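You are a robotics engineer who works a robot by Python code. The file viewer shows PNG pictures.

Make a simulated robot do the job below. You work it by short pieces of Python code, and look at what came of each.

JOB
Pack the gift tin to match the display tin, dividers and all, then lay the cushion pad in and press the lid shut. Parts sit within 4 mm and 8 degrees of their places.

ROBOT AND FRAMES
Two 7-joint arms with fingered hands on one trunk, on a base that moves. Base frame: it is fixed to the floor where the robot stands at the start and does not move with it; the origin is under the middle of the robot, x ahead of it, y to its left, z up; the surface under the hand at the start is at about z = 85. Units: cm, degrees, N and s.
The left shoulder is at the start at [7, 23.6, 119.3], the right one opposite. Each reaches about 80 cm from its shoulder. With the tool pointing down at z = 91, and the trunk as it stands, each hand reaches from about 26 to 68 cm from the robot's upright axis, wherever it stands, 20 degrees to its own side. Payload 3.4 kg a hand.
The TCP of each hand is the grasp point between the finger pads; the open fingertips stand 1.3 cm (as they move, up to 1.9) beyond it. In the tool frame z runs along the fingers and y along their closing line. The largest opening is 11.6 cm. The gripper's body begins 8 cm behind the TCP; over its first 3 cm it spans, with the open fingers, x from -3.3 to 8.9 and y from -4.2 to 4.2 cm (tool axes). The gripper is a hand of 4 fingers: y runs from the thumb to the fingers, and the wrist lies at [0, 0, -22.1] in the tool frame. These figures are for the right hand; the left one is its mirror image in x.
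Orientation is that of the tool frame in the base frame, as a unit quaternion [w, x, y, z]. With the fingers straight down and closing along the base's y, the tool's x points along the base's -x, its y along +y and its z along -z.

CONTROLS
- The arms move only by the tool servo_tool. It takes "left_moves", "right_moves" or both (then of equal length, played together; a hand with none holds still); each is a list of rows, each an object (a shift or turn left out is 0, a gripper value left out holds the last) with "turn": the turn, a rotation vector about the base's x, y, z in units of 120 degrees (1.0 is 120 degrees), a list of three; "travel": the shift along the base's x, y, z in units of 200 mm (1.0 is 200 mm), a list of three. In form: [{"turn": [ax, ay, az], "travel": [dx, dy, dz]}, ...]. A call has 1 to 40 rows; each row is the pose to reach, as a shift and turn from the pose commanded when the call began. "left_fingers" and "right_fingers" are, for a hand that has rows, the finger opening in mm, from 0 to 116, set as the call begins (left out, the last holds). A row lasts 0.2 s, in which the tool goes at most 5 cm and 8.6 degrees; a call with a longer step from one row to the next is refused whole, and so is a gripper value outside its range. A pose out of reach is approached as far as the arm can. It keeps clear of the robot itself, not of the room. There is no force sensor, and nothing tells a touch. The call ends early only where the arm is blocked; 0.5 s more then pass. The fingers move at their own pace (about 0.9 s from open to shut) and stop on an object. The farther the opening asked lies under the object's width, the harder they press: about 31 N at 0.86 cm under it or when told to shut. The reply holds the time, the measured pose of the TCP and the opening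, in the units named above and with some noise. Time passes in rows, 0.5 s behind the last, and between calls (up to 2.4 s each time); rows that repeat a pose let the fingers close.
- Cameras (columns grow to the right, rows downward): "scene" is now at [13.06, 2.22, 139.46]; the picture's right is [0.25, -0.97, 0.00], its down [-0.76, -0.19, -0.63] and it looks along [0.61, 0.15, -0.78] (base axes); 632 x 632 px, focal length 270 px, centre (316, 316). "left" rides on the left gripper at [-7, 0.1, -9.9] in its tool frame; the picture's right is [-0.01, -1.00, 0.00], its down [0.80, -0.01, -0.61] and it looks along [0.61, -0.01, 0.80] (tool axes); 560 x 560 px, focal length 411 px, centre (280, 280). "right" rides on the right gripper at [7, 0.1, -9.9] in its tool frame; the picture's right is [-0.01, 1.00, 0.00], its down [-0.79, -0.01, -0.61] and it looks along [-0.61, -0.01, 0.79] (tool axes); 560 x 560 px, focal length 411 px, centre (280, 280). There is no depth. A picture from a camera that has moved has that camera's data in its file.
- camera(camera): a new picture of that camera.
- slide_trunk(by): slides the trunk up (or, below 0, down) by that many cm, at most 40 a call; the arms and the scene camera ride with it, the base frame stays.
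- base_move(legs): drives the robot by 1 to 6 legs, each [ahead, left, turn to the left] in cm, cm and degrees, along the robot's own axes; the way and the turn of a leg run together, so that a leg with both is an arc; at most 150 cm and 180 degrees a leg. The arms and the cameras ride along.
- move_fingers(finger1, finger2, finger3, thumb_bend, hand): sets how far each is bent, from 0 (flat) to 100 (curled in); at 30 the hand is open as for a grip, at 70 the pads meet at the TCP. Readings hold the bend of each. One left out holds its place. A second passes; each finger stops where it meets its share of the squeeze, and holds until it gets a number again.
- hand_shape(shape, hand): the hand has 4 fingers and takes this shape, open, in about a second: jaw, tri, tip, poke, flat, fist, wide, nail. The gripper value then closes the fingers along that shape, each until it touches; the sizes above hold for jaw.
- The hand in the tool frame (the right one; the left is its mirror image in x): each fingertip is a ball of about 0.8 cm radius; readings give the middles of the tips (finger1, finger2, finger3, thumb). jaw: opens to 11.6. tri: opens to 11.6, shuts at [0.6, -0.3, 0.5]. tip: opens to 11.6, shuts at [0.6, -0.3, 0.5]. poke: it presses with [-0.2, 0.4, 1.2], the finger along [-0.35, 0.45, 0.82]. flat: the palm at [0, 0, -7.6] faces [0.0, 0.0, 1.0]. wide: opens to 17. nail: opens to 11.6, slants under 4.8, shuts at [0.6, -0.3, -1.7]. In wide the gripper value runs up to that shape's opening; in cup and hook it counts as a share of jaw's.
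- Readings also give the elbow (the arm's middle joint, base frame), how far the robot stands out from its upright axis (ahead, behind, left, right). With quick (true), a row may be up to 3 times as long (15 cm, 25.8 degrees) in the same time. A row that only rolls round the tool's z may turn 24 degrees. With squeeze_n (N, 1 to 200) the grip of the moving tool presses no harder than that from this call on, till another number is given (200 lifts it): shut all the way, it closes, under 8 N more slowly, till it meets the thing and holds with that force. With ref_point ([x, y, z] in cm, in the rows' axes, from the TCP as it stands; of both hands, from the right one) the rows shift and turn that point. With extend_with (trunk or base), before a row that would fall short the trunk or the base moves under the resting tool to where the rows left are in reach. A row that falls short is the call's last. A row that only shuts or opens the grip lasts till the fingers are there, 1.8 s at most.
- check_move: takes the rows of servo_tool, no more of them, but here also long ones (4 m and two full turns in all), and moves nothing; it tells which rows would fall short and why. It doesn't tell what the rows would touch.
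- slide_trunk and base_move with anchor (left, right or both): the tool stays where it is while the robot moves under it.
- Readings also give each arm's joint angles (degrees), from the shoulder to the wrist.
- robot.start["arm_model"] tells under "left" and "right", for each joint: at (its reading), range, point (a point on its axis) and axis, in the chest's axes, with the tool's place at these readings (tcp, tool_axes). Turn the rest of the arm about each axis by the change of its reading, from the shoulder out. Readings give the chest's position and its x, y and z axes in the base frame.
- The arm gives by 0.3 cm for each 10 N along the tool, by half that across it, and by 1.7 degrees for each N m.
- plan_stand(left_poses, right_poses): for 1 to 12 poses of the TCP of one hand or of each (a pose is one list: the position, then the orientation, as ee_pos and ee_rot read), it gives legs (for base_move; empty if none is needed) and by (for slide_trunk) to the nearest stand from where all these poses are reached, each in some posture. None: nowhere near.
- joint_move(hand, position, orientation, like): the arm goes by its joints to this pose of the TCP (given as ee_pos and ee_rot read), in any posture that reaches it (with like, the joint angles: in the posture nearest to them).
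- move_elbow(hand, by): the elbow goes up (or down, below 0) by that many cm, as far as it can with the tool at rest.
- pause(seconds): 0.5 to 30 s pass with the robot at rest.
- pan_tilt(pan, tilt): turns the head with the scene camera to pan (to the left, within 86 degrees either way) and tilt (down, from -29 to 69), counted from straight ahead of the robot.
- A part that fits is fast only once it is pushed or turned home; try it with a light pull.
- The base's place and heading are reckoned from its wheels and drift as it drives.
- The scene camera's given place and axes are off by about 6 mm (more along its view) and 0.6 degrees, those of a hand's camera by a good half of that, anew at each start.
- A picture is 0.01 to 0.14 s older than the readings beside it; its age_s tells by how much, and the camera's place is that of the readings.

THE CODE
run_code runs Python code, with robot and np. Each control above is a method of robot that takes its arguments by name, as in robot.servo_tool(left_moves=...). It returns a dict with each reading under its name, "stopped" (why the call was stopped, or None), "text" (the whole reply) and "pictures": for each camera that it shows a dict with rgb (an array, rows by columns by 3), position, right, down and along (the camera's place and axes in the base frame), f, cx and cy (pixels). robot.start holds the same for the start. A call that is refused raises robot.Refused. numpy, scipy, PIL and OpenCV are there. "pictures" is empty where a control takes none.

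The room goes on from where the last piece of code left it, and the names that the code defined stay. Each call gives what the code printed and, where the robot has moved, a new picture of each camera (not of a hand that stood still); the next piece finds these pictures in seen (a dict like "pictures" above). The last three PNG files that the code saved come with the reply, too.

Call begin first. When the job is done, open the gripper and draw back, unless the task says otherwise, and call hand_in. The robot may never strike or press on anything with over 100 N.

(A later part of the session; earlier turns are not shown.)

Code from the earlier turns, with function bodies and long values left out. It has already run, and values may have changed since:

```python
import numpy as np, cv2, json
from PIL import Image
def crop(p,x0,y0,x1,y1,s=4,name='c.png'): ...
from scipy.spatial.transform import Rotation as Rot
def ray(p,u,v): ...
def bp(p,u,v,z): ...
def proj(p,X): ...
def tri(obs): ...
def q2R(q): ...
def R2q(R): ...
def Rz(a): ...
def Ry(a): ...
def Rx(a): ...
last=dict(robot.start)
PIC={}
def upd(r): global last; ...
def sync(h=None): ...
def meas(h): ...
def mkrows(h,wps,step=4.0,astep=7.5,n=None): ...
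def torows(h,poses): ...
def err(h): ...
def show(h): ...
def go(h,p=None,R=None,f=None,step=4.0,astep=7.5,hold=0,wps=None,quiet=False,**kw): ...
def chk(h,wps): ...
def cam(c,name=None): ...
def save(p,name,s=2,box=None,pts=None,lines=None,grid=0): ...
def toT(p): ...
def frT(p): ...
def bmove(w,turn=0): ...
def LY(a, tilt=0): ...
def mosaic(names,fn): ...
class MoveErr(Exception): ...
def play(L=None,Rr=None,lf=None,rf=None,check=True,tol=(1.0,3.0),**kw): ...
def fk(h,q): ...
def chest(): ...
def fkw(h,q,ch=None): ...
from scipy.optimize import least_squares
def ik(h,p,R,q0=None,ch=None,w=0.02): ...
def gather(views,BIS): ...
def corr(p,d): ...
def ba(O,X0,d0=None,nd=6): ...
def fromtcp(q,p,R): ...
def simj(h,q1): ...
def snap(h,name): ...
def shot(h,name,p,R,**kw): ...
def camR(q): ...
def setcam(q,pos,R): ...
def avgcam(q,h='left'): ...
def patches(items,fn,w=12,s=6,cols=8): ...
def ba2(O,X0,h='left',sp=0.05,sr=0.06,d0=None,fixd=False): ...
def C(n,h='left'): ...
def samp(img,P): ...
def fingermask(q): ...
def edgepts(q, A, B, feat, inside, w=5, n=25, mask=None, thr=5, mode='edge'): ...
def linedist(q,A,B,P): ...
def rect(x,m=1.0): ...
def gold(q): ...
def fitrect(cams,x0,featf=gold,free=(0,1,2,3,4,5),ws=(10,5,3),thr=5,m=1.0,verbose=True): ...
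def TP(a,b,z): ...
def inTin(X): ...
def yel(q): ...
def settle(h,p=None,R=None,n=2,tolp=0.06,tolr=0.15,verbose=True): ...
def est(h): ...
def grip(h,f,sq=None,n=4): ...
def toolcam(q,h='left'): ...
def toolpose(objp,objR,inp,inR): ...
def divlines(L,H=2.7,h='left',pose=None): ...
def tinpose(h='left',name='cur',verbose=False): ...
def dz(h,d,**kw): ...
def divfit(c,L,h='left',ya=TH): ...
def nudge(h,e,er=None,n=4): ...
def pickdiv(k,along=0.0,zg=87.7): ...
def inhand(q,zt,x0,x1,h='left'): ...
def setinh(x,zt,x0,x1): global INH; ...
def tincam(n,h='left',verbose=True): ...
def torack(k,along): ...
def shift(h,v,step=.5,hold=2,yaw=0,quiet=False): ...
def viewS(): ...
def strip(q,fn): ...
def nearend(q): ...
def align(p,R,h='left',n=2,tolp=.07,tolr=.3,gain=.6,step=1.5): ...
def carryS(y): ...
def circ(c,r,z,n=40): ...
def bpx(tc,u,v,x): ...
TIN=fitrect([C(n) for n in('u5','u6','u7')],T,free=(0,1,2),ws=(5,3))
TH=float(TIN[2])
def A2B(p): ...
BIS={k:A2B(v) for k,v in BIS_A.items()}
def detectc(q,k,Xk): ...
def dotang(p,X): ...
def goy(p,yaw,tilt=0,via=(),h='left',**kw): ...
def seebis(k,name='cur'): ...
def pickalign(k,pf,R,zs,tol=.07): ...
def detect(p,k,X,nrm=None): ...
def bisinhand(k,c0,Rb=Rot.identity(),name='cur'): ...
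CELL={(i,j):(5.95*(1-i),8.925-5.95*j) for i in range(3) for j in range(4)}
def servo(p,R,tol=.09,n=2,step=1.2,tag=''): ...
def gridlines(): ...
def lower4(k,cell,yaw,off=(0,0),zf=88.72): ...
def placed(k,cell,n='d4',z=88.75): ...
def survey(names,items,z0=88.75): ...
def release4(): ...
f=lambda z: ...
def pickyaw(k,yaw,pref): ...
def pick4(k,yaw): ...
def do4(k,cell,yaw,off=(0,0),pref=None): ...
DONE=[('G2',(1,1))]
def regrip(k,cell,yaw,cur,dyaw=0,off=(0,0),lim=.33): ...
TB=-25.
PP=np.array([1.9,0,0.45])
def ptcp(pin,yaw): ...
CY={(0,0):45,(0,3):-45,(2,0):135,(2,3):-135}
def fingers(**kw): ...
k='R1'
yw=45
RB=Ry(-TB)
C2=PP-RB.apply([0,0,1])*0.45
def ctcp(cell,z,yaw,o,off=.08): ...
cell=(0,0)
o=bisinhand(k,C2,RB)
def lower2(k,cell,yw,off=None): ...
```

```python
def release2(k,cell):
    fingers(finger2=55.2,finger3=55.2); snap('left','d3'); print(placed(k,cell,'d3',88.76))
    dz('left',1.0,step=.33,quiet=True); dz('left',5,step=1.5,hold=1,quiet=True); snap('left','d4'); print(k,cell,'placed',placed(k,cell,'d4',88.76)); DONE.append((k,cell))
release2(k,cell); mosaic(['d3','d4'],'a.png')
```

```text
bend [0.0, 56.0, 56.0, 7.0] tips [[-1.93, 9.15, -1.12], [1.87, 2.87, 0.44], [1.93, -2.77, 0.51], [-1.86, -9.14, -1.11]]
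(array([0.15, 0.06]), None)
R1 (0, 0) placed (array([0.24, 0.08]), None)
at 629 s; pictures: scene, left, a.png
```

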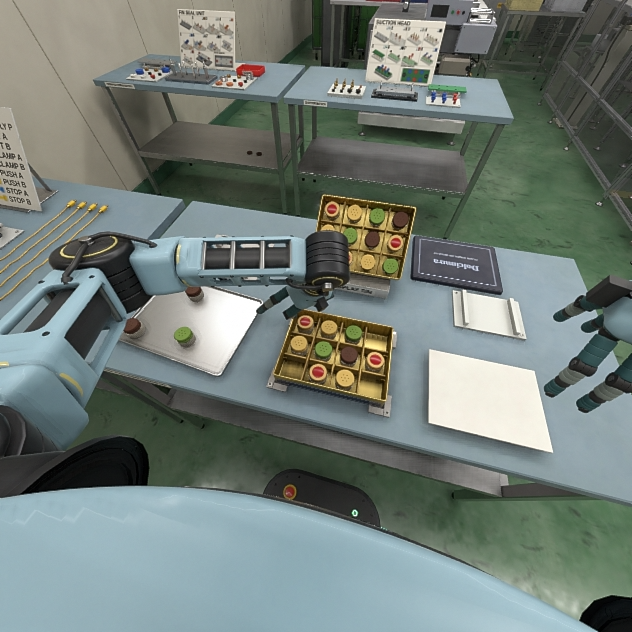

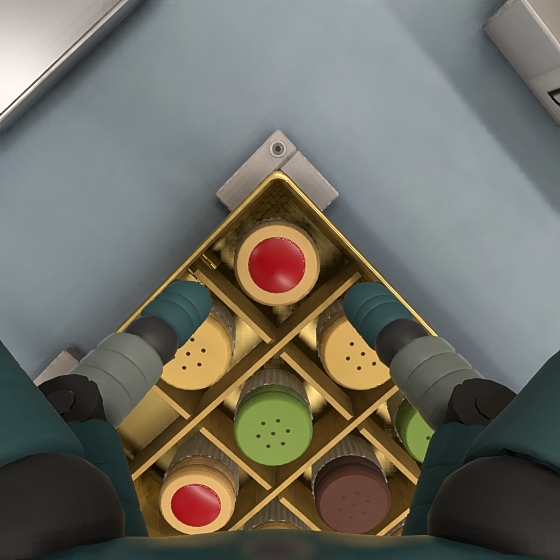

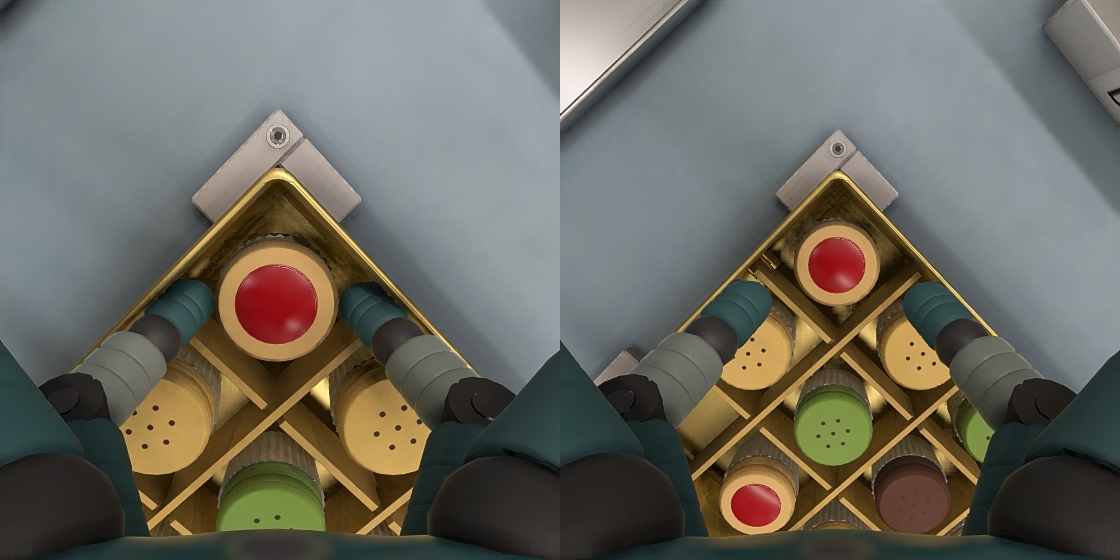

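```python
def overview(names=('v3','v4')):
    goy(TP(2,0,101),0,-15,hold=3,quiet=True); snap('left','v3')
    goy(TP(0,1,102),90,-15,hold=3,quiet=True); snap('left','v4')
def refit(names,free=(0,1,2)):
    global TIN,TH
    T=fitrect([C(n) for n in names],TIN,free=free,ws=(8,4,3),verbose=False); print('tin moved',(T-TIN)[:3]); TIN=T; TH=float(TIN[2])
overview(); refit(['v3','v4']); survey(['v3','v4'],DONE)
TB=-30.; RB=Ry(-TB); C2=PP-RB.apply([0,0,1])*0.45
def pick2(k,yw):
    goy(ptcp(np.r_[BIS[k][:2],96],yw),yw,TB,step=3.5,hold=1,quiet=True)
    fingers(finger2=53,finger3=53)
    pickalign(k,lambda z:ptcp(np.r_[BIS[k][:2],z],yw),LY(yw,TB),[91.0,88.33]); snap('left','p1')
    d=RB.inv().apply(bisinhand(k,C2,RB)-C2); print('  before pinch',d)
    fingers(finger2=61,finger3=61); fingers(finger2=61,finger3=61); snap('left','p2')
    dz('left',0.7,step=.3,hold=1,quiet=True); d=RB.inv().apply(bisinhand(k,C2,RB,name='p3')-C2); print('  lifted',d,detect.ang)
    if np.abs(d).max()>.35: raise MoveErr('pick')
    dz('left',6,step=1.5,hold=1,quiet=True)
def hover2(k,cell):
    yw=CY[cell]; o=bisinhand(k,C2,RB)
    goy(ctcp(cell,95,yw,o),yw,TB,step=2.5,hold=2,quiet=True); o=bisinhand(k,C2,RB); print('  in hand',RB.inv().apply(o-C2),detect.ang)
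    servo(ctcp(cell,93.5,yw,o),LY(yw,TB)); snap('left','d1')
    print('  tin here',(fitrect([C('d1')],TIN,free=(0,1),ws=(8,4,3))-TIN)[:2])
k='B1'; cell=(0,3); pick2(k,pickyaw(k,CY[cell],10)); hover2(k,cell)
save(C('d1'),'a.png',3,(100,130,460,450),lines=gridlines())
```

```text
tin moved [0.21 0.04 0.  ]
G2 (1, 1) off [-0.14  0.04 88.64] n 2 res 0.2 dots -5.0
B2 (1, 2) off [-0.07 -0.   88.59] n 2 res 0.3 dots 5.0
Y3 (1, 0) off [-0.05 -0.01 88.6 ] n 2 res 0.1 dots -3.0
R3 (1, 3) off [-0.07 -0.04 88.54] n 2 res 0.4 dots None
Y1 (0, 1) off [-0.02  0.02 88.59] n 2 res 0.1 dots 3.0
G1 (0, 2) off [-0.03 -0.06 88.64] n 2 res 0.2 dots 1.0
R2 (2, 1) off [ 0.01 -0.13 88.6 ] n 2 res 0.0 dots None
Y2 (2, 2) off [ 0.05 -0.09 88.64] n 2 res 0.2 dots 3.0
R1 (0, 0) off [ 0.08  0.05 88.56] n 2 res 0.2 dots None
  bend [0.0, 53.0, 53.0, 7.0] tips [[-1.88, 9.28, -1.21], [1.91, 3.2, 0.52], [1.86, -3.18, 0.55], [-1.86, -9.14, -1.11]]
  z 91.0 seen [-0.05  0.15] err [-0.05  0.01 -0.16] [-0.05 -0.05  0.16]
  z 91.0 seen [-0.03 -0.03] err [ 0.07 -0.11 -0.02] [-0.04 -0.07  0.08]
  z 91.0 seen [-0.05  0.05] err [-0.06 -0.07  0.01] [-0.05 -0.05  0.14]
  z 88.33 seen [-0.05  0.02] err [-0.03 -0.03 -0.03] [-0.04 -0.04  0.14]
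  before pinch [-0.    0.05  0.  ]
  bend [0.0, 56.0, 58.0, 7.0] tips [[-1.88, 9.28, -1.21], [1.93, 2.68, 0.61], [1.79, -2.48, 0.6], [-1.86, -9.14, -1.11]]
  bend [0.0, 57.0, 58.0, 7.0] tips [[-1.88, 9.28, -1.21], [1.84, 2.68, 0.56], [1.79, -2.48, 0.6], [-1.86, -9.14, -1.11]]
  lifted [-0.03  0.1  -0.  ] 44.0
  in hand [-0.03  0.1  -0.  ] 44.0
    z 94.39 tries 1 err [-0.05  0.04 -0.02] [-0.09 -0.14 -0.15]
[(1, 9, -0.0), (2, 9, -0.1)]
  tin here [-0.05  0.11]
at 655 s; pictures: scene, left, a.png
```

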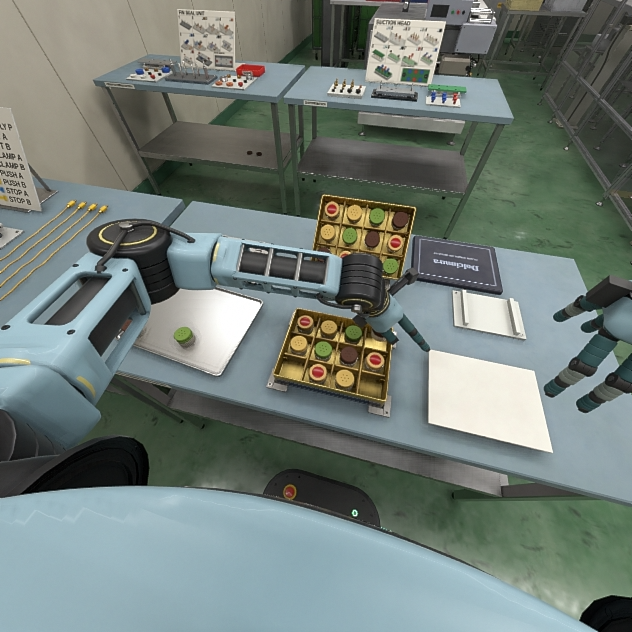

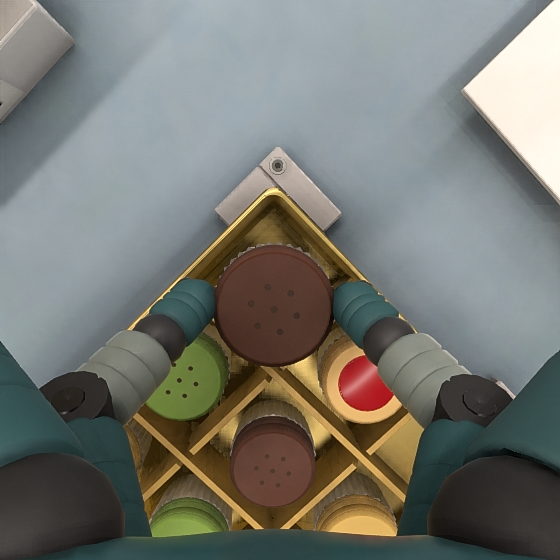

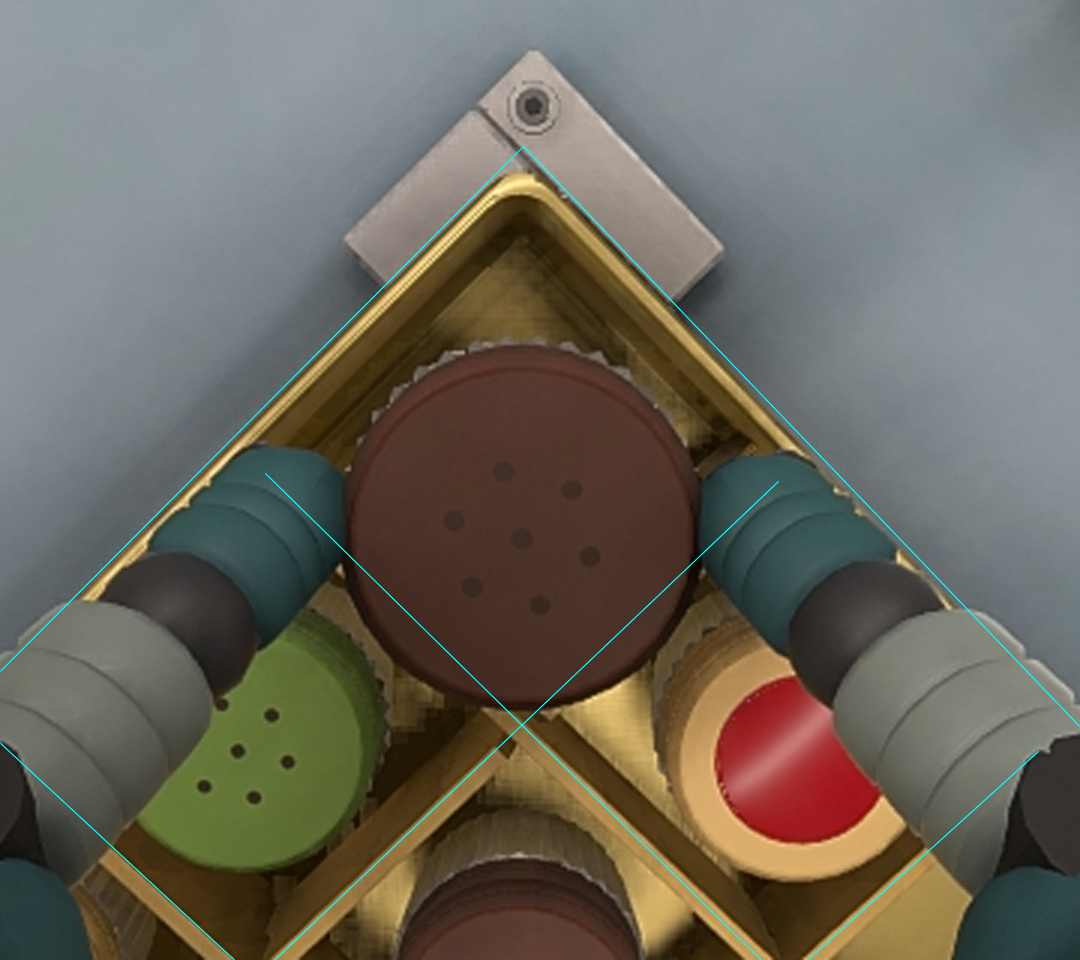

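```python
def local(n):
    T=fitrect([C(n)],TIN,free=(0,1),ws=(8,4,3),verbose=False); return (T-TIN)[:2]
def lower2(k,cell,yw,off=.12):
    o=bisinhand(k,C2,RB); d=RB.inv().apply(o-C2); print('  in hand',d)
    if np.abs(d).max()>.4: raise MoveErr('in hand')
    off=float(np.clip(off+0.6*d[0],-.03,.17)); R=LY(yw,TB); L=[local('d1')]
    for z in(92,90.4):
        servo(ctcp(cell,z,yw,o,off)+np.r_[np.mean(L,0)*.8,0],R,step=.7); snap('left','d1'); L.append(local('d1'))
        if np.abs(L).max()>.35: raise MoveErr(str(L))
    print('  local',L)
    go('left',ctcp(cell,88.75,yw,o,off)+np.r_[np.mean(L,0)*.8,0],R,step=.35,hold=2); print('  in hand',RB.inv().apply(bisinhand(k,C2,RB,name='d2')-C2),last['left_fingertips'])
    print('  ',placed(k,cell,'d2',88.76),local('d2'))
def release2(k,cell):
    yb=RB.inv().apply(bisinhand(k,C2,RB)-C2)[1]; b=lambda y:float(56-(y-2.8)/.16)
    fingers(finger2=b(2.92+yb),finger3=b(2.92-yb)); snap('left','d3'); print(placed(k,cell,'d3',88.76),local('d3'))
    dz('left',1.0,step=.33,quiet=True); dz('left',5,step=1.5,hold=1,quiet=True); snap('left','d4'); print(k,cell,'placed',placed(k,cell,'d4',88.76),local('d4')); DONE.append((k,cell))
lower2(k,cell,CY[cell]); release2(k,cell); mosaic(['d1','d2','d3','d4'],'a.png')
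```

```text
in hand [-0.03  0.1  -0.  ]
    z 92.89 tries 0 err [-0.   -0.02 -0.12] [-0.16 -0.15 -0.15]
    z 91.29 tries 0 err [-0.06 -0.03  0.04] [-0.22 -0.11 -0.1 ]
  local [array([-0.05,  0.11]), array([-0.02,  0.07]), array([0.05, 0.05])]
left t 658.7 pos [53.6   8.38 89.76] err [-0.04 -0.2   0.12] [ 0.02 -0.13 -0.13] open 16.92 J [74.1, 22.7, -97.4, 100.0, -127.8, 56.0, -46.3]
  in hand [-0.03  0.1  -0.  ] [[-1.88, 9.28, -1.21], [1.89, 2.75, 0.53], [1.79, -2.48, 0.6], [-1.86, -9.14, -1.11]]
   (array([-0.11,  0.09]), np.float64(1.4421016438474545)) [0.01 0.04]
  bend [0.0, 55.0, 57.0, 7.0] tips [[-1.88, 9.28, -1.21], [1.94, 2.97, 0.47], [1.86, -2.67, 0.42], [-1.86, -9.14, -1.11]]
(array([-0.06,  0.09]), np.float64(-0.5578983561525455)) [ 0.01 -0.02]
B1 (0, 3) placed (array([-0.15,  0.01]), np.float64(-0.5578983561525455)) [-0.12 -0.08]
at 662 s; pictures: scene, left, a.png
```

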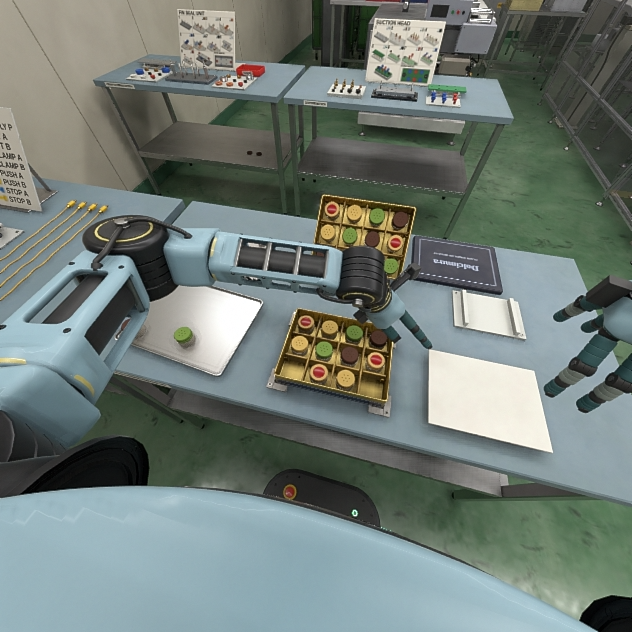

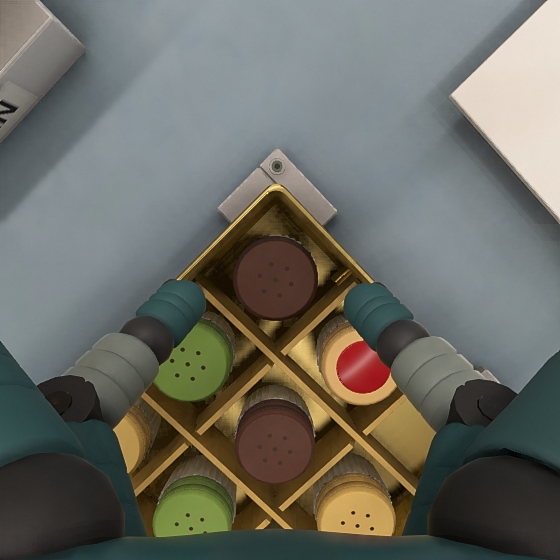

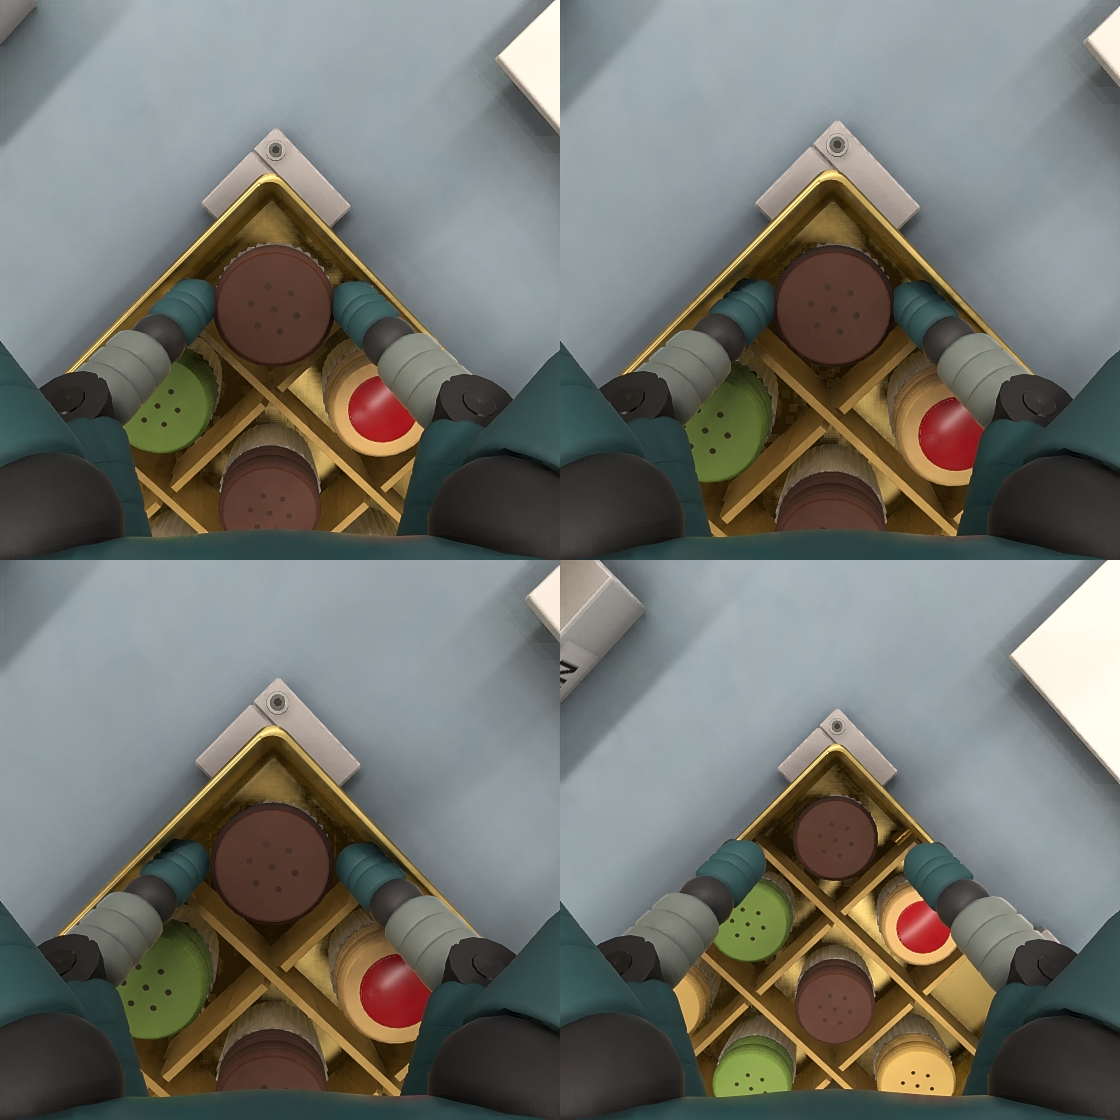

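```python
k='B3'; cell=(2,0); pick2(k,pickyaw(k,CY[cell],125)); hover2(k,cell)
lower2(k,cell,CY[cell]); release2(k,cell); mosaic(['p3','d2','d3','d4'],'a.png')
```

```text
bend [0.0, 53.0, 53.0, 7.0] tips [[-1.88, 9.28, -1.21], [1.93, 3.2, 0.52], [1.89, -3.19, 0.55], [-1.86, -9.14, -1.11]]
  z 91.0 seen [ 0.02 -0.05] err [ 0.01  0.06 -0.07] [-0.27  0.04 -0.07]
  z 88.33 seen [-0.   -0.03] err [-0.1  -0.08 -0.03] [-0.29  0.01 -0.07]
  z 88.33 seen [ 0.05 -0.12] err [ 0.03 -0.06 -0.01] [ 0.14  0.07 -0.08]
  before pinch [-0.03  0.02 -0.  ]
  bend [0.0, 59.0, 56.0, 7.0] tips [[-1.88, 9.28, -1.21], [1.9, 2.39, 0.46], [1.9, -2.92, 0.53], [-1.86, -9.14, -1.11]]
  bend [0.0, 59.0, 55.0, 7.0] tips [[-1.88, 9.28, -1.21], [1.9, 2.39, 0.46], [1.9, -2.92, 0.53], [-1.86, -9.14, -1.11]]
  lifted [-0.05 -0.3  -0.  ] 44.0
  in hand [-0.03 -0.33  0.  ] 44.0
    z 94.39 tries 1 err [-0.   -0.03 -0.01] [ 0.19 -0.    0.3 ]
[(0, 9, -0.0), (3, 7, -0.1)]
  tin here [-0.06 -0.12]
  in hand [-0.03 -0.33  0.  ]
    z 92.89 tries 2 err [ 0.06 -0.07 -0.05] [ 0.06  0.06 -0.18]
    z 91.29 tries 1 err [0.06 0.02 0.06] [ 0.13  0.08 -0.18]
  local [array([-0.06, -0.12]), array([-0.02, -0.23]), array([-0.03, -0.15])]
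left t 689.5 pos [42.32 29.5  89.69] err [-0.11  0.04  0.05] [ 0.1  -0.06 -0.29] open 16.92 J [81.5, 27.4, -104.9, 100.5, -86.1, 99.0, 120.5]
  in hand [-0.03 -0.3   0.  ] [[-1.88, 9.28, -1.21], [1.86, 2.36, 0.55], [1.91, -2.87, 0.6], [-1.86, -9.14, -1.11]]
   (array([ 0.06, -0.24]), np.float64(-0.5578983561525455)) [-0.07 -0.12]
  bend [0.0, 58.0, 54.0, 7.0] tips [[-1.88, 9.28, -1.21], [1.93, 2.67, 0.51], [1.89, -3.12, 0.47], [-1.86, -9.14, -1.11]]
(array([ 0.05, -0.35]), np.float64(-0.5578983561525455)) [-0.08 -0.23]
B3 (2, 0) placed (array([-0.05, -0.18]), np.float64(-0.5578983561525455)) [-0.14 -0.06]
at 693 s; pictures: scene, left, a.png
```

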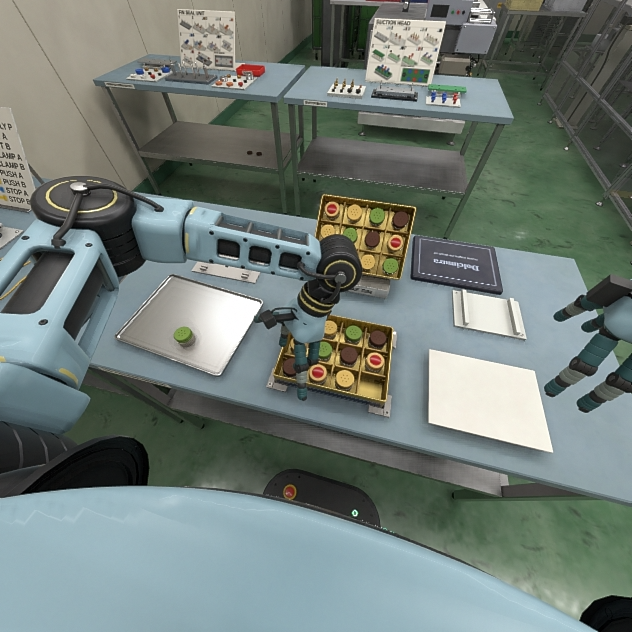

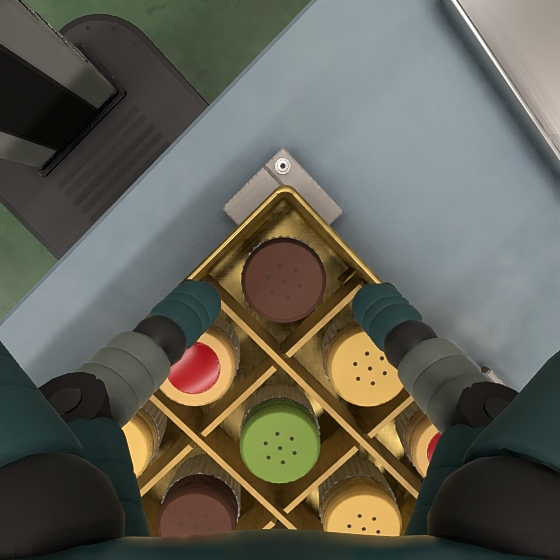

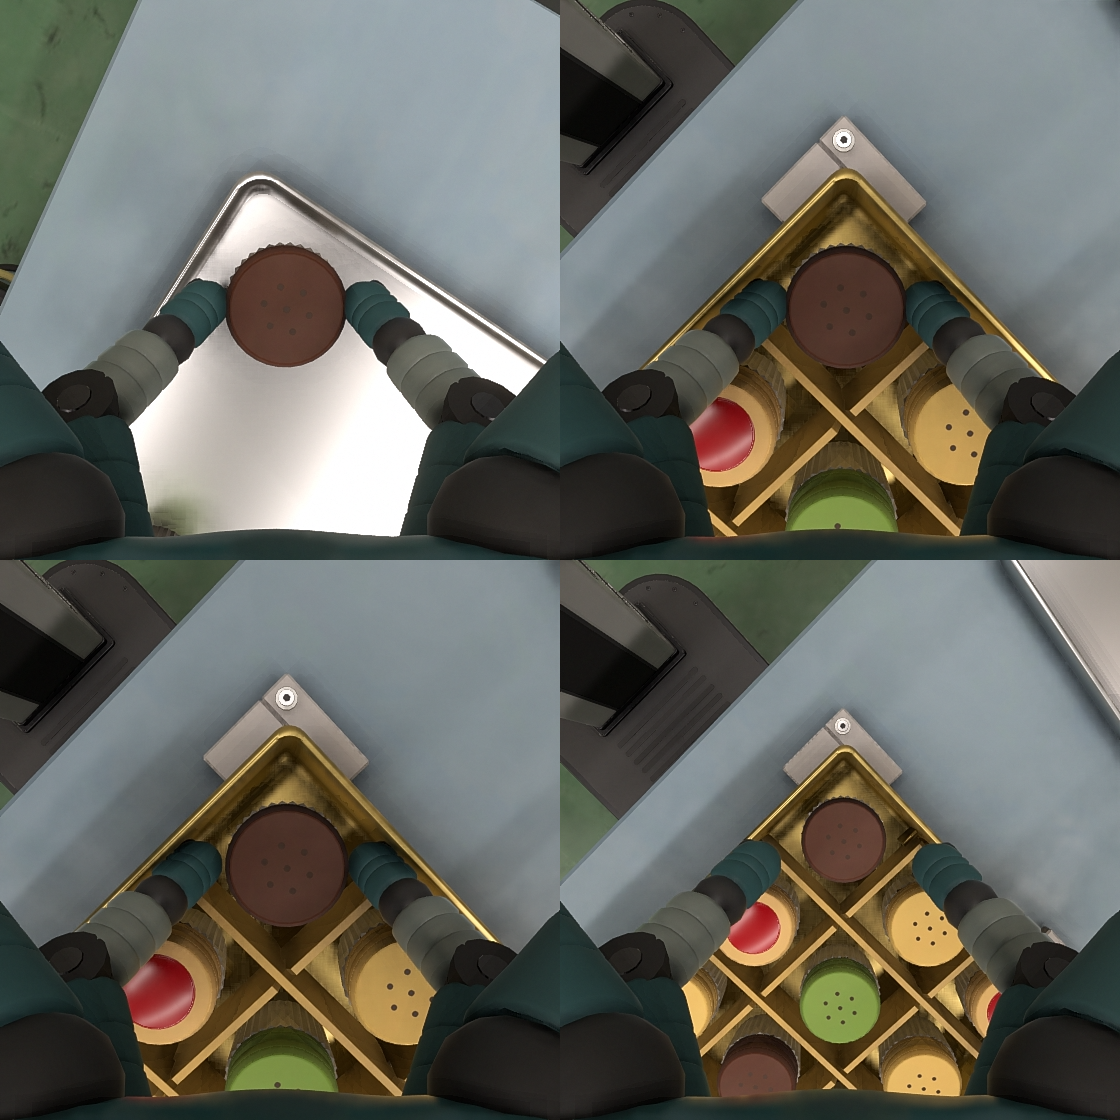

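```python
dz('left',2,quiet=True)
k='G3'; cell=(2,3); print(pickyaw(k,CY[cell],-10)); pick2(k,pickyaw(k,CY[cell],-10)); hover2(k,cell)
lower2(k,cell,CY[cell]); release2(k,cell); mosaic(['p3','d2','d3','d4'],'a.png')
```

```text
-11.207898356152555
Traceback (most recent call last):
  File "code78", line 11, in pick2
    goy(ptcp(np.r_[BIS[k][:2],96],yw),yw,TB,step=3.5,hold=1,quiet=True)
    ~~~^^^^^^^^^^^^^^^^^^^^^^^^^^^^^^^^^^^^^^^^^^^^^^^^^^^^^^^^^^^^^^^^
  File "code58", line 11, in goy
    r=go(h,wps=wps,**kw); YAW[:]=[yaw,tilt]; return r
  File "code3", line 66, in go
    r=play(L=rows,lf=f,**kw) if h=='left' else play(Rr=rows,rf=f,**kw)
      ~~~~^^^^^^^^^^^^^^^^^^
  File "code13", line 17, in play
    if 'every row is in reach' not in c['text']: raise MoveErr(c['text'])
                                                 ^^^^^^^^^^^^^^^^^^^^^^^^
MoveErr: left hand would fall short: row 13, 14, 15, 16, 17, 18, 19, 20, 21, 22 (row 13: joint 4 at its end (1 is at the shoulder); short by 1.1 cm and 6.0 degrees; another posture of the arm reaches the last pose; with extend_with the robot looks for a place from which the rows are in reach)
left fingertips at the last pose, as now bent (base frame): [[54.0, 63.7, 99.3], [49.5, 58.3, 96.0], [47.7, 52.7, 96.0], [48.2, 46.3, 99.3]]
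at 694 s; pictures: scene, left
```

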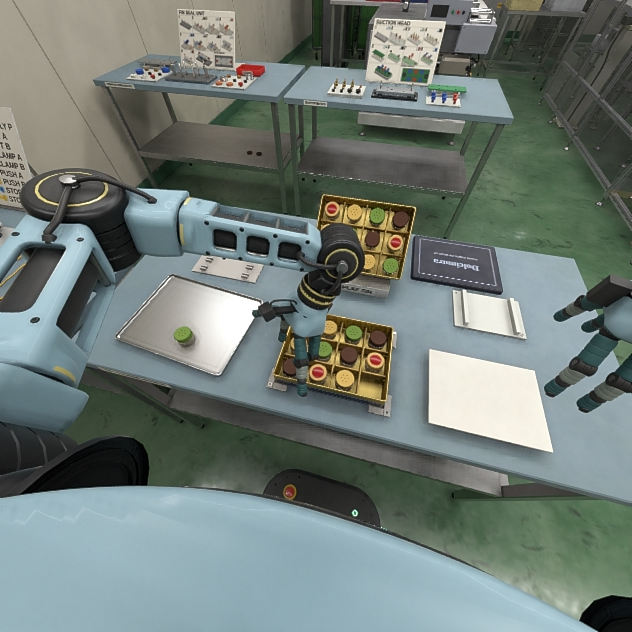

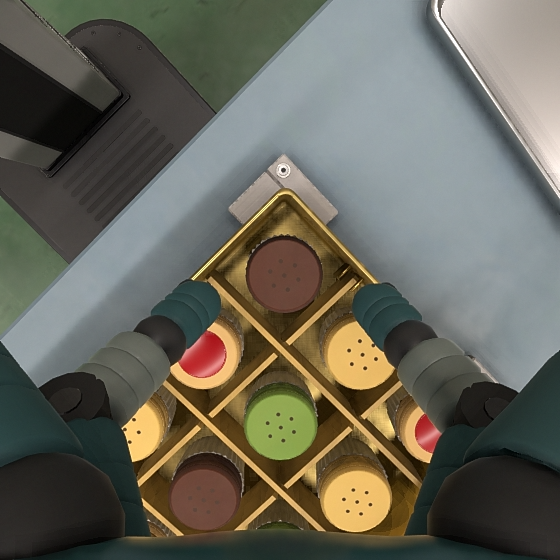

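```python
pick2(k,pickyaw(k,CY[cell],110))
o=bisinhand(k,C2,RB)
for yw_ in(70,20,-30,-80,-120):
    goy(TP(2,-5,96)-LY(yw_,TB).apply(o),yw_,TB,step=2.5,quiet=True)
hover2(k,cell)
lower2(k,cell,CY[cell]); release2(k,cell); mosaic(['p3','d2','d3','d4'],'a.png')
```

```text
bend [0.0, 53.0, 53.0, 7.0] tips [[-1.88, 9.28, -1.21], [1.94, 3.23, 0.43], [1.92, -3.34, 0.47], [-1.86, -9.14, -1.11]]
  z 91.0 seen [-0.03 -0.03] err [-0.09 -0.02 -0.11] [-0.02 -0.11  0.23]
  z 88.33 seen [-0.05 -0.05] err [-0.02 -0.05 -0.12] [-0.01 -0.14  0.25]
  before pinch [-0. -0. -0.]
  bend [0.0, 57.0, 57.0, 7.0] tips [[-1.88, 9.28, -1.21], [2.03, 2.68, 0.47], [1.9, -2.76, 0.51], [-1.86, -9.14, -1.11]]
  bend [0.0, 57.0, 57.0, 7.0] tips [[-1.88, 9.28, -1.21], [2.03, 2.68, 0.47], [1.9, -2.76, 0.51], [-1.86, -9.14, -1.11]]
  lifted [-0.03 -0.03 -0.  ] 16.0
  in hand [-0.   -0.03 -0.  ] 16.0
    z 94.39 tries 2 err [ 0.06 -0.01 -0.04] [-0.05 -0.05  0.13]
[(0, 9, 0.1), (2, 7, -0.0)]
  tin here [-0.11  0.13]
  in hand [-0.   -0.03 -0.  ]
    z 92.89 tries 0 err [-0.04 -0.03 -0.07] [-0.05 -0.02  0.19]
    z 91.29 tries 0 err [-0.03 -0.02 -0.1 ] [-0.07  0.04  0.2 ]
  local [array([-0.11,  0.13]), array([-0.15,  0.07]), array([-0.13,  0.13])]
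left t 723.9 pos [40.07 10.33 89.73] err [-0.01 -0.08  0.09] [-0.05 -0.    0.15] open 16.92 J [85.3, 19.3, -109.2, 95.5, -66.9, 55.5, -159.8]
  in hand [-0.   -0.03 -0.  ] [[-1.88, 9.28, -1.21], [1.89, 2.6, 0.53], [1.9, -2.76, 0.51], [-1.86, -9.14, -1.11]]
   (array([0.08, 0.14]), np.float64(-0.5578983561525455)) [-0.03  0.07]
  bend [0.0, 56.0, 56.0, 7.0] tips [[-1.88, 9.28, -1.21], [1.87, 2.75, 0.53], [1.93, -2.74, 0.72], [-1.86, -9.14, -1.11]]
(array([-0.02,  0.17]), np.float64(-0.5578983561525455)) [-0.14  0.04]
G3 (2, 3) placed (array([0.06, 0.11]), np.float64(-0.5578983561525455)) [-0.04 -0.04]
at 728 s; pictures: scene, left, a.png
```

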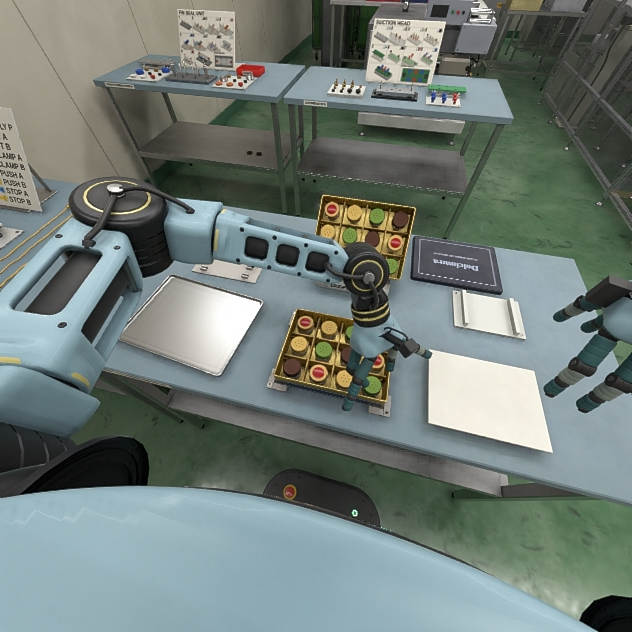

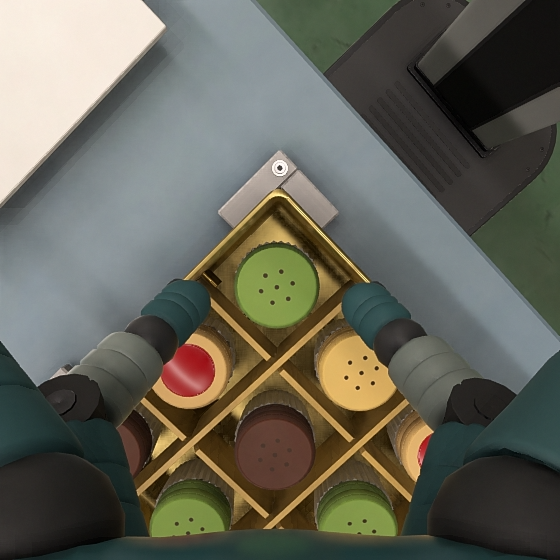

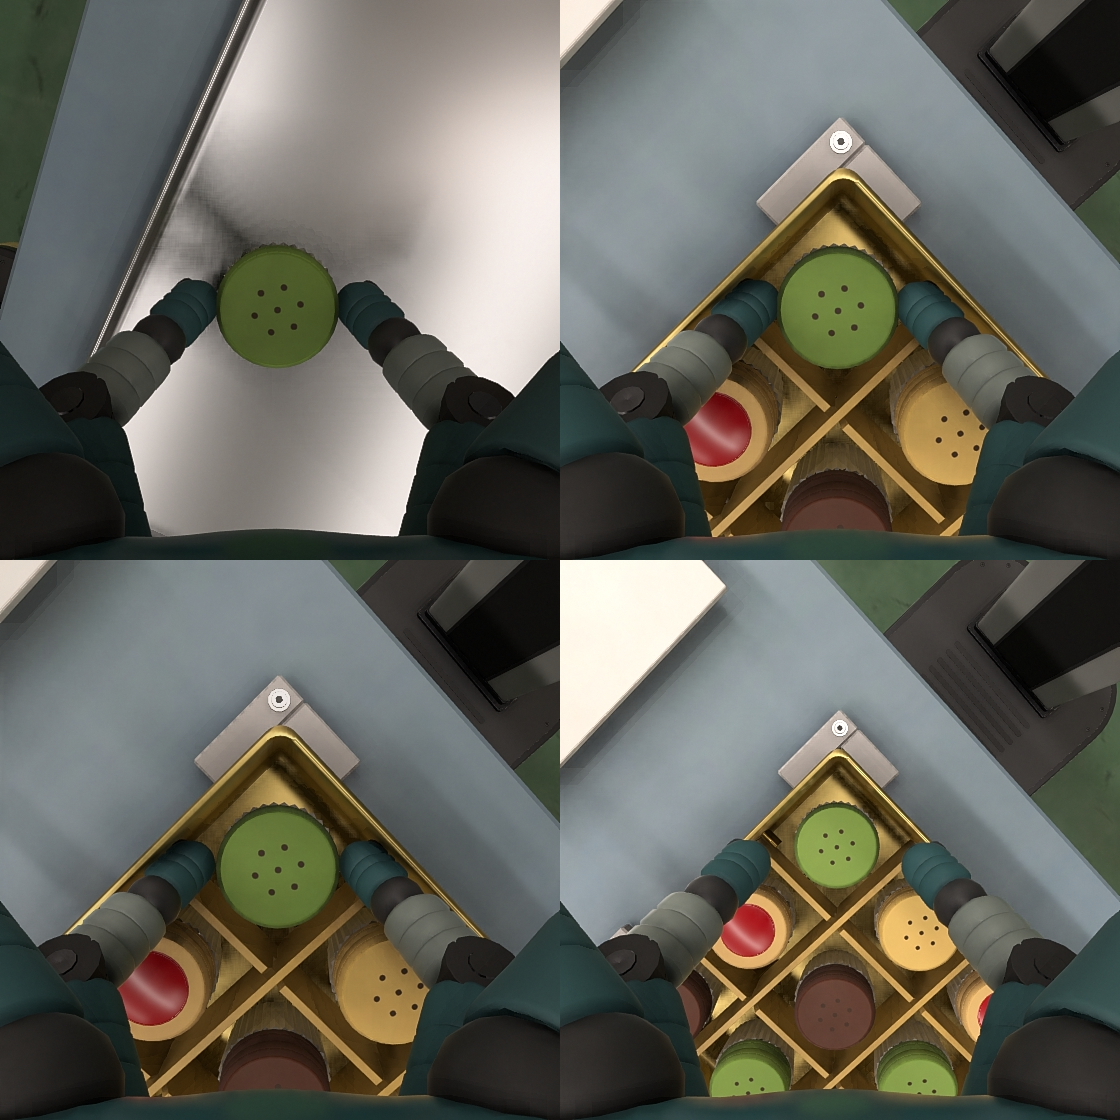

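```python
dz('left',5,quiet=True)
go('left',squeeze_n=20,quiet=True); upd(robot.hand_shape(shape='jaw',hand='left'))
goy(TP(0,-1,104),-90,-20,hold=3,quiet=True); snap('left','w1')
goy(TP(3,0,104),0,-18,hold=3,quiet=True); snap('left','w2')
goy(TP(0,1,104),90,-20,hold=3,quiet=True); snap('left','w3')
goy(TP(-3,0,104),175,-15,hold=3,quiet=True); snap('left','w4')
refit(['w1','w2','w3','w4'])
res=survey([tincam(n,verbose=False) for n in('w1','w2','w3','w4')],sorted(DONE,key=lambda a:a[1]))
goy(TP(6,0,112),175,15,hold=3,quiet=True); snap('left','w5')
Image.fromarray(np.hstack([PIC['w4']['rgb'][::-1,::-1],PIC['w5']['rgb'][::-1,::-1]])).save('a.png')
save(tincam('w2'),'b.png',2,(0,40,560,480),lines=gridlines(),pts=[TP(*CELL[c],88.76) for k,c in DONE])
```

```text
tin moved [-0.13 -0.05  0.21]
R1 (0, 0) off [ 0.07 -0.02 88.73] n 4 res 0.4 dots None
Y1 (0, 1) off [-0.03  0.01 88.84] n 4 res 0.3 dots 3.0
G1 (0, 2) off [-0.05 -0.02 88.84] n 4 res 0.3 dots 3.0
B1 (0, 3) off [-0.07  0.15 88.83] n 4 res 0.2 dots 1.0
Y3 (1, 0) off [-0.   -0.09 88.83] n 4 res 0.3 dots -3.0
G2 (1, 1) off [-0.12  0.01 88.81] n 4 res 0.2 dots -3.0
B2 (1, 2) off [-0.04  0.03 88.83] n 4 res 0.2 dots 5.0
R3 (1, 3) off [-0.03  0.06 88.76] n 4 res 0.2 dots None
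B3 (2, 0) off [ 0.09 -0.13 88.83] n 4 res 0.3 dots -1.0
R2 (2, 1) off [ 0.07 -0.15 88.75] n 4 res 0.2 dots None
Y2 (2, 2) off [ 0.11 -0.05 88.83] n 4 res 0.2 dots 3.0
G3 (2, 3) off [ 0.13  0.19 88.86] n 4 res 0.3 dots -1.0
[(0, 25, 0.1), (1, 25, -0.0), (2, 25, -0.5), (3, 21, 0.6)]
fit [-0.04 -0.02  0.03]
at 744 s; pictures: scene, left, a.png, b.png
```

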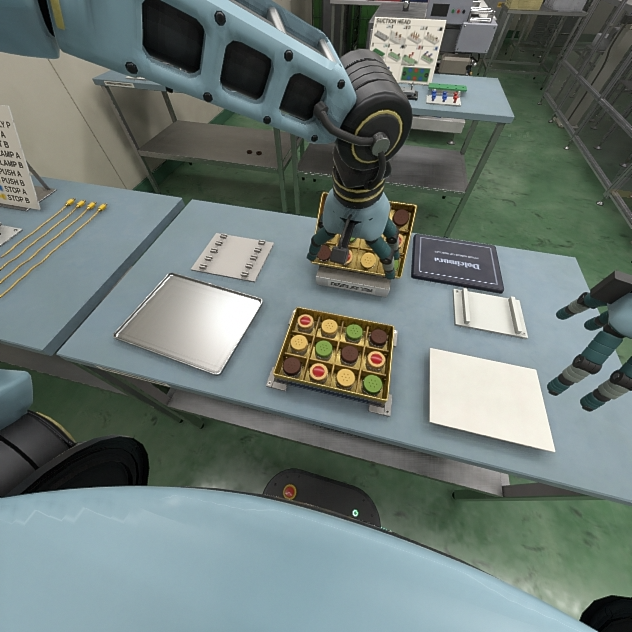

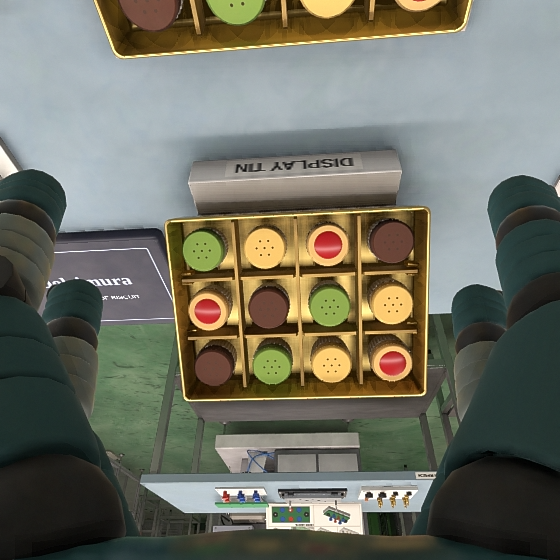

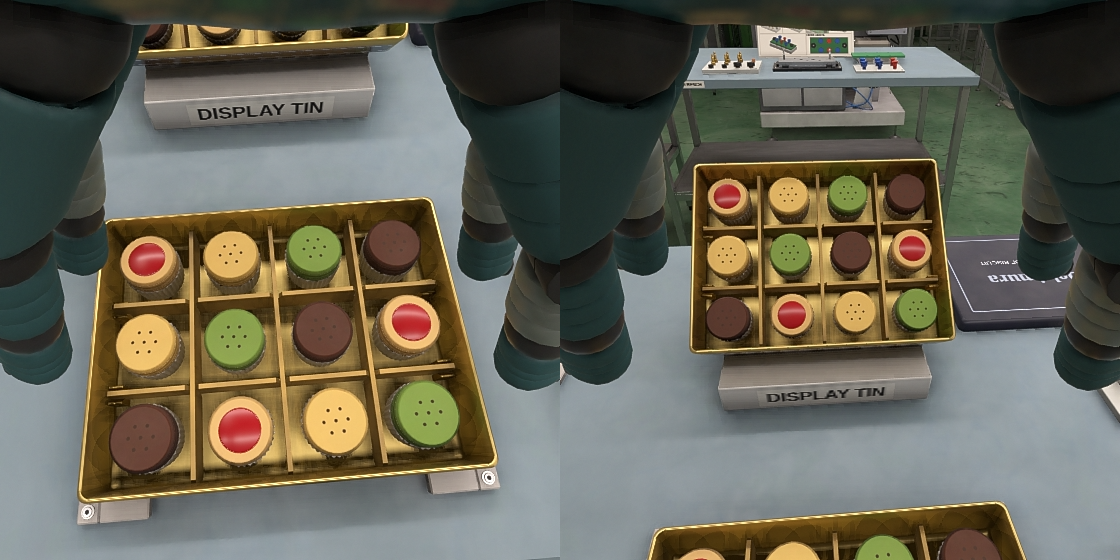

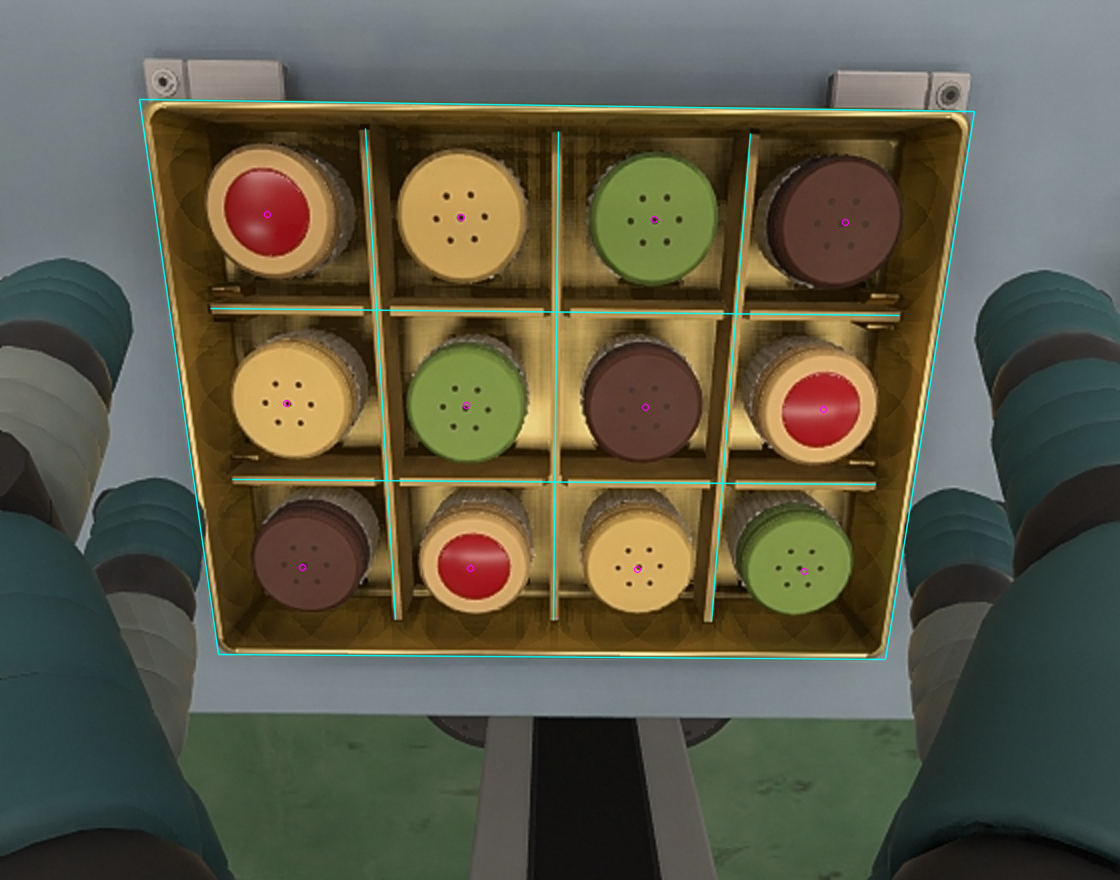

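```python
q=C('w5')
cor=np.array([[164.5,219.5],[431,206],[426,398],[183,402]],float)  # near-right, near-left, far-left, far-right
W,Lr=18.13,23.97
obj=np.array([[-W/2,-Lr/2,0],[-W/2,Lr/2,0],[W/2,Lr/2,0],[W/2,-Lr/2,0]])
K=np.array([[q['f'],0,280],[0,q['f'],280],[0,0,1]])
ok,rv,tv=cv2.solvePnP(obj,cor,K,None,flags=cv2.SOLVEPNP_IPPE); x=np.r_[rv.ravel(),tv.ravel()]
def dcam(x):
    R=Rot.from_rotvec(x[:3]); return setcam(q,-R.inv().apply(x[3:]),R.inv())
f_=gold(q); T0=[0,0,0,W,Lr,0]
for w in(6,3,3):
    qc=dcam(x); obs=[(A,B,edgepts(qc,A,B,f_,ins,w=w,n=30,thr=5)) for A,B,ins in rect(T0,1.2)]
    x=least_squares(lambda x:np.concatenate([linedist(dcam(x),A,B,P) for A,B,P in obs]),x,loss='soft_l1',f_scale=.6).x
qc=dcam(x); print(qc['position'],[len(o[2]) for o in obs])
for k,c in sorted(DONE,key=lambda a:a[1]):
    X_=np.r_[CELL[c],-0.73-(0.05 if k[0]=='R' else 0)]; d=detect(qc,k,X_); print(c,k[0],None if d is None else (bp(qc,*d,X_[2])-X_)[:2])
save(qc,'a.png',4,(150,190,450,420),lines=[(A,B) for A,B,_ in rect(T0,0)],pts=[np.r_[CELL[c],-.73] for c in CELL])
```

```text
[-10.54   0.75  37.4 ] [30, 30, 30, 30]
(0, 0) R [ 0.06 -0.04]
(0, 1) Y [-0.03 -0.  ]
(0, 2) G [-0.03  0.02]
(0, 3) B [-0.    0.07]
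(1, 0) Y [-0.   -0.03]
(1, 1) G [-0. -0.]
(1, 2) B [-0.    0.02]
(1, 3) R [0.06 0.01]
(2, 0) B [-0. -0.]
(2, 1) R [ 0.03 -0.01]
(2, 2) Y [-0.    0.02]
(2, 3) G [-0.    0.02]
at 744 s; pictures: a.png
```

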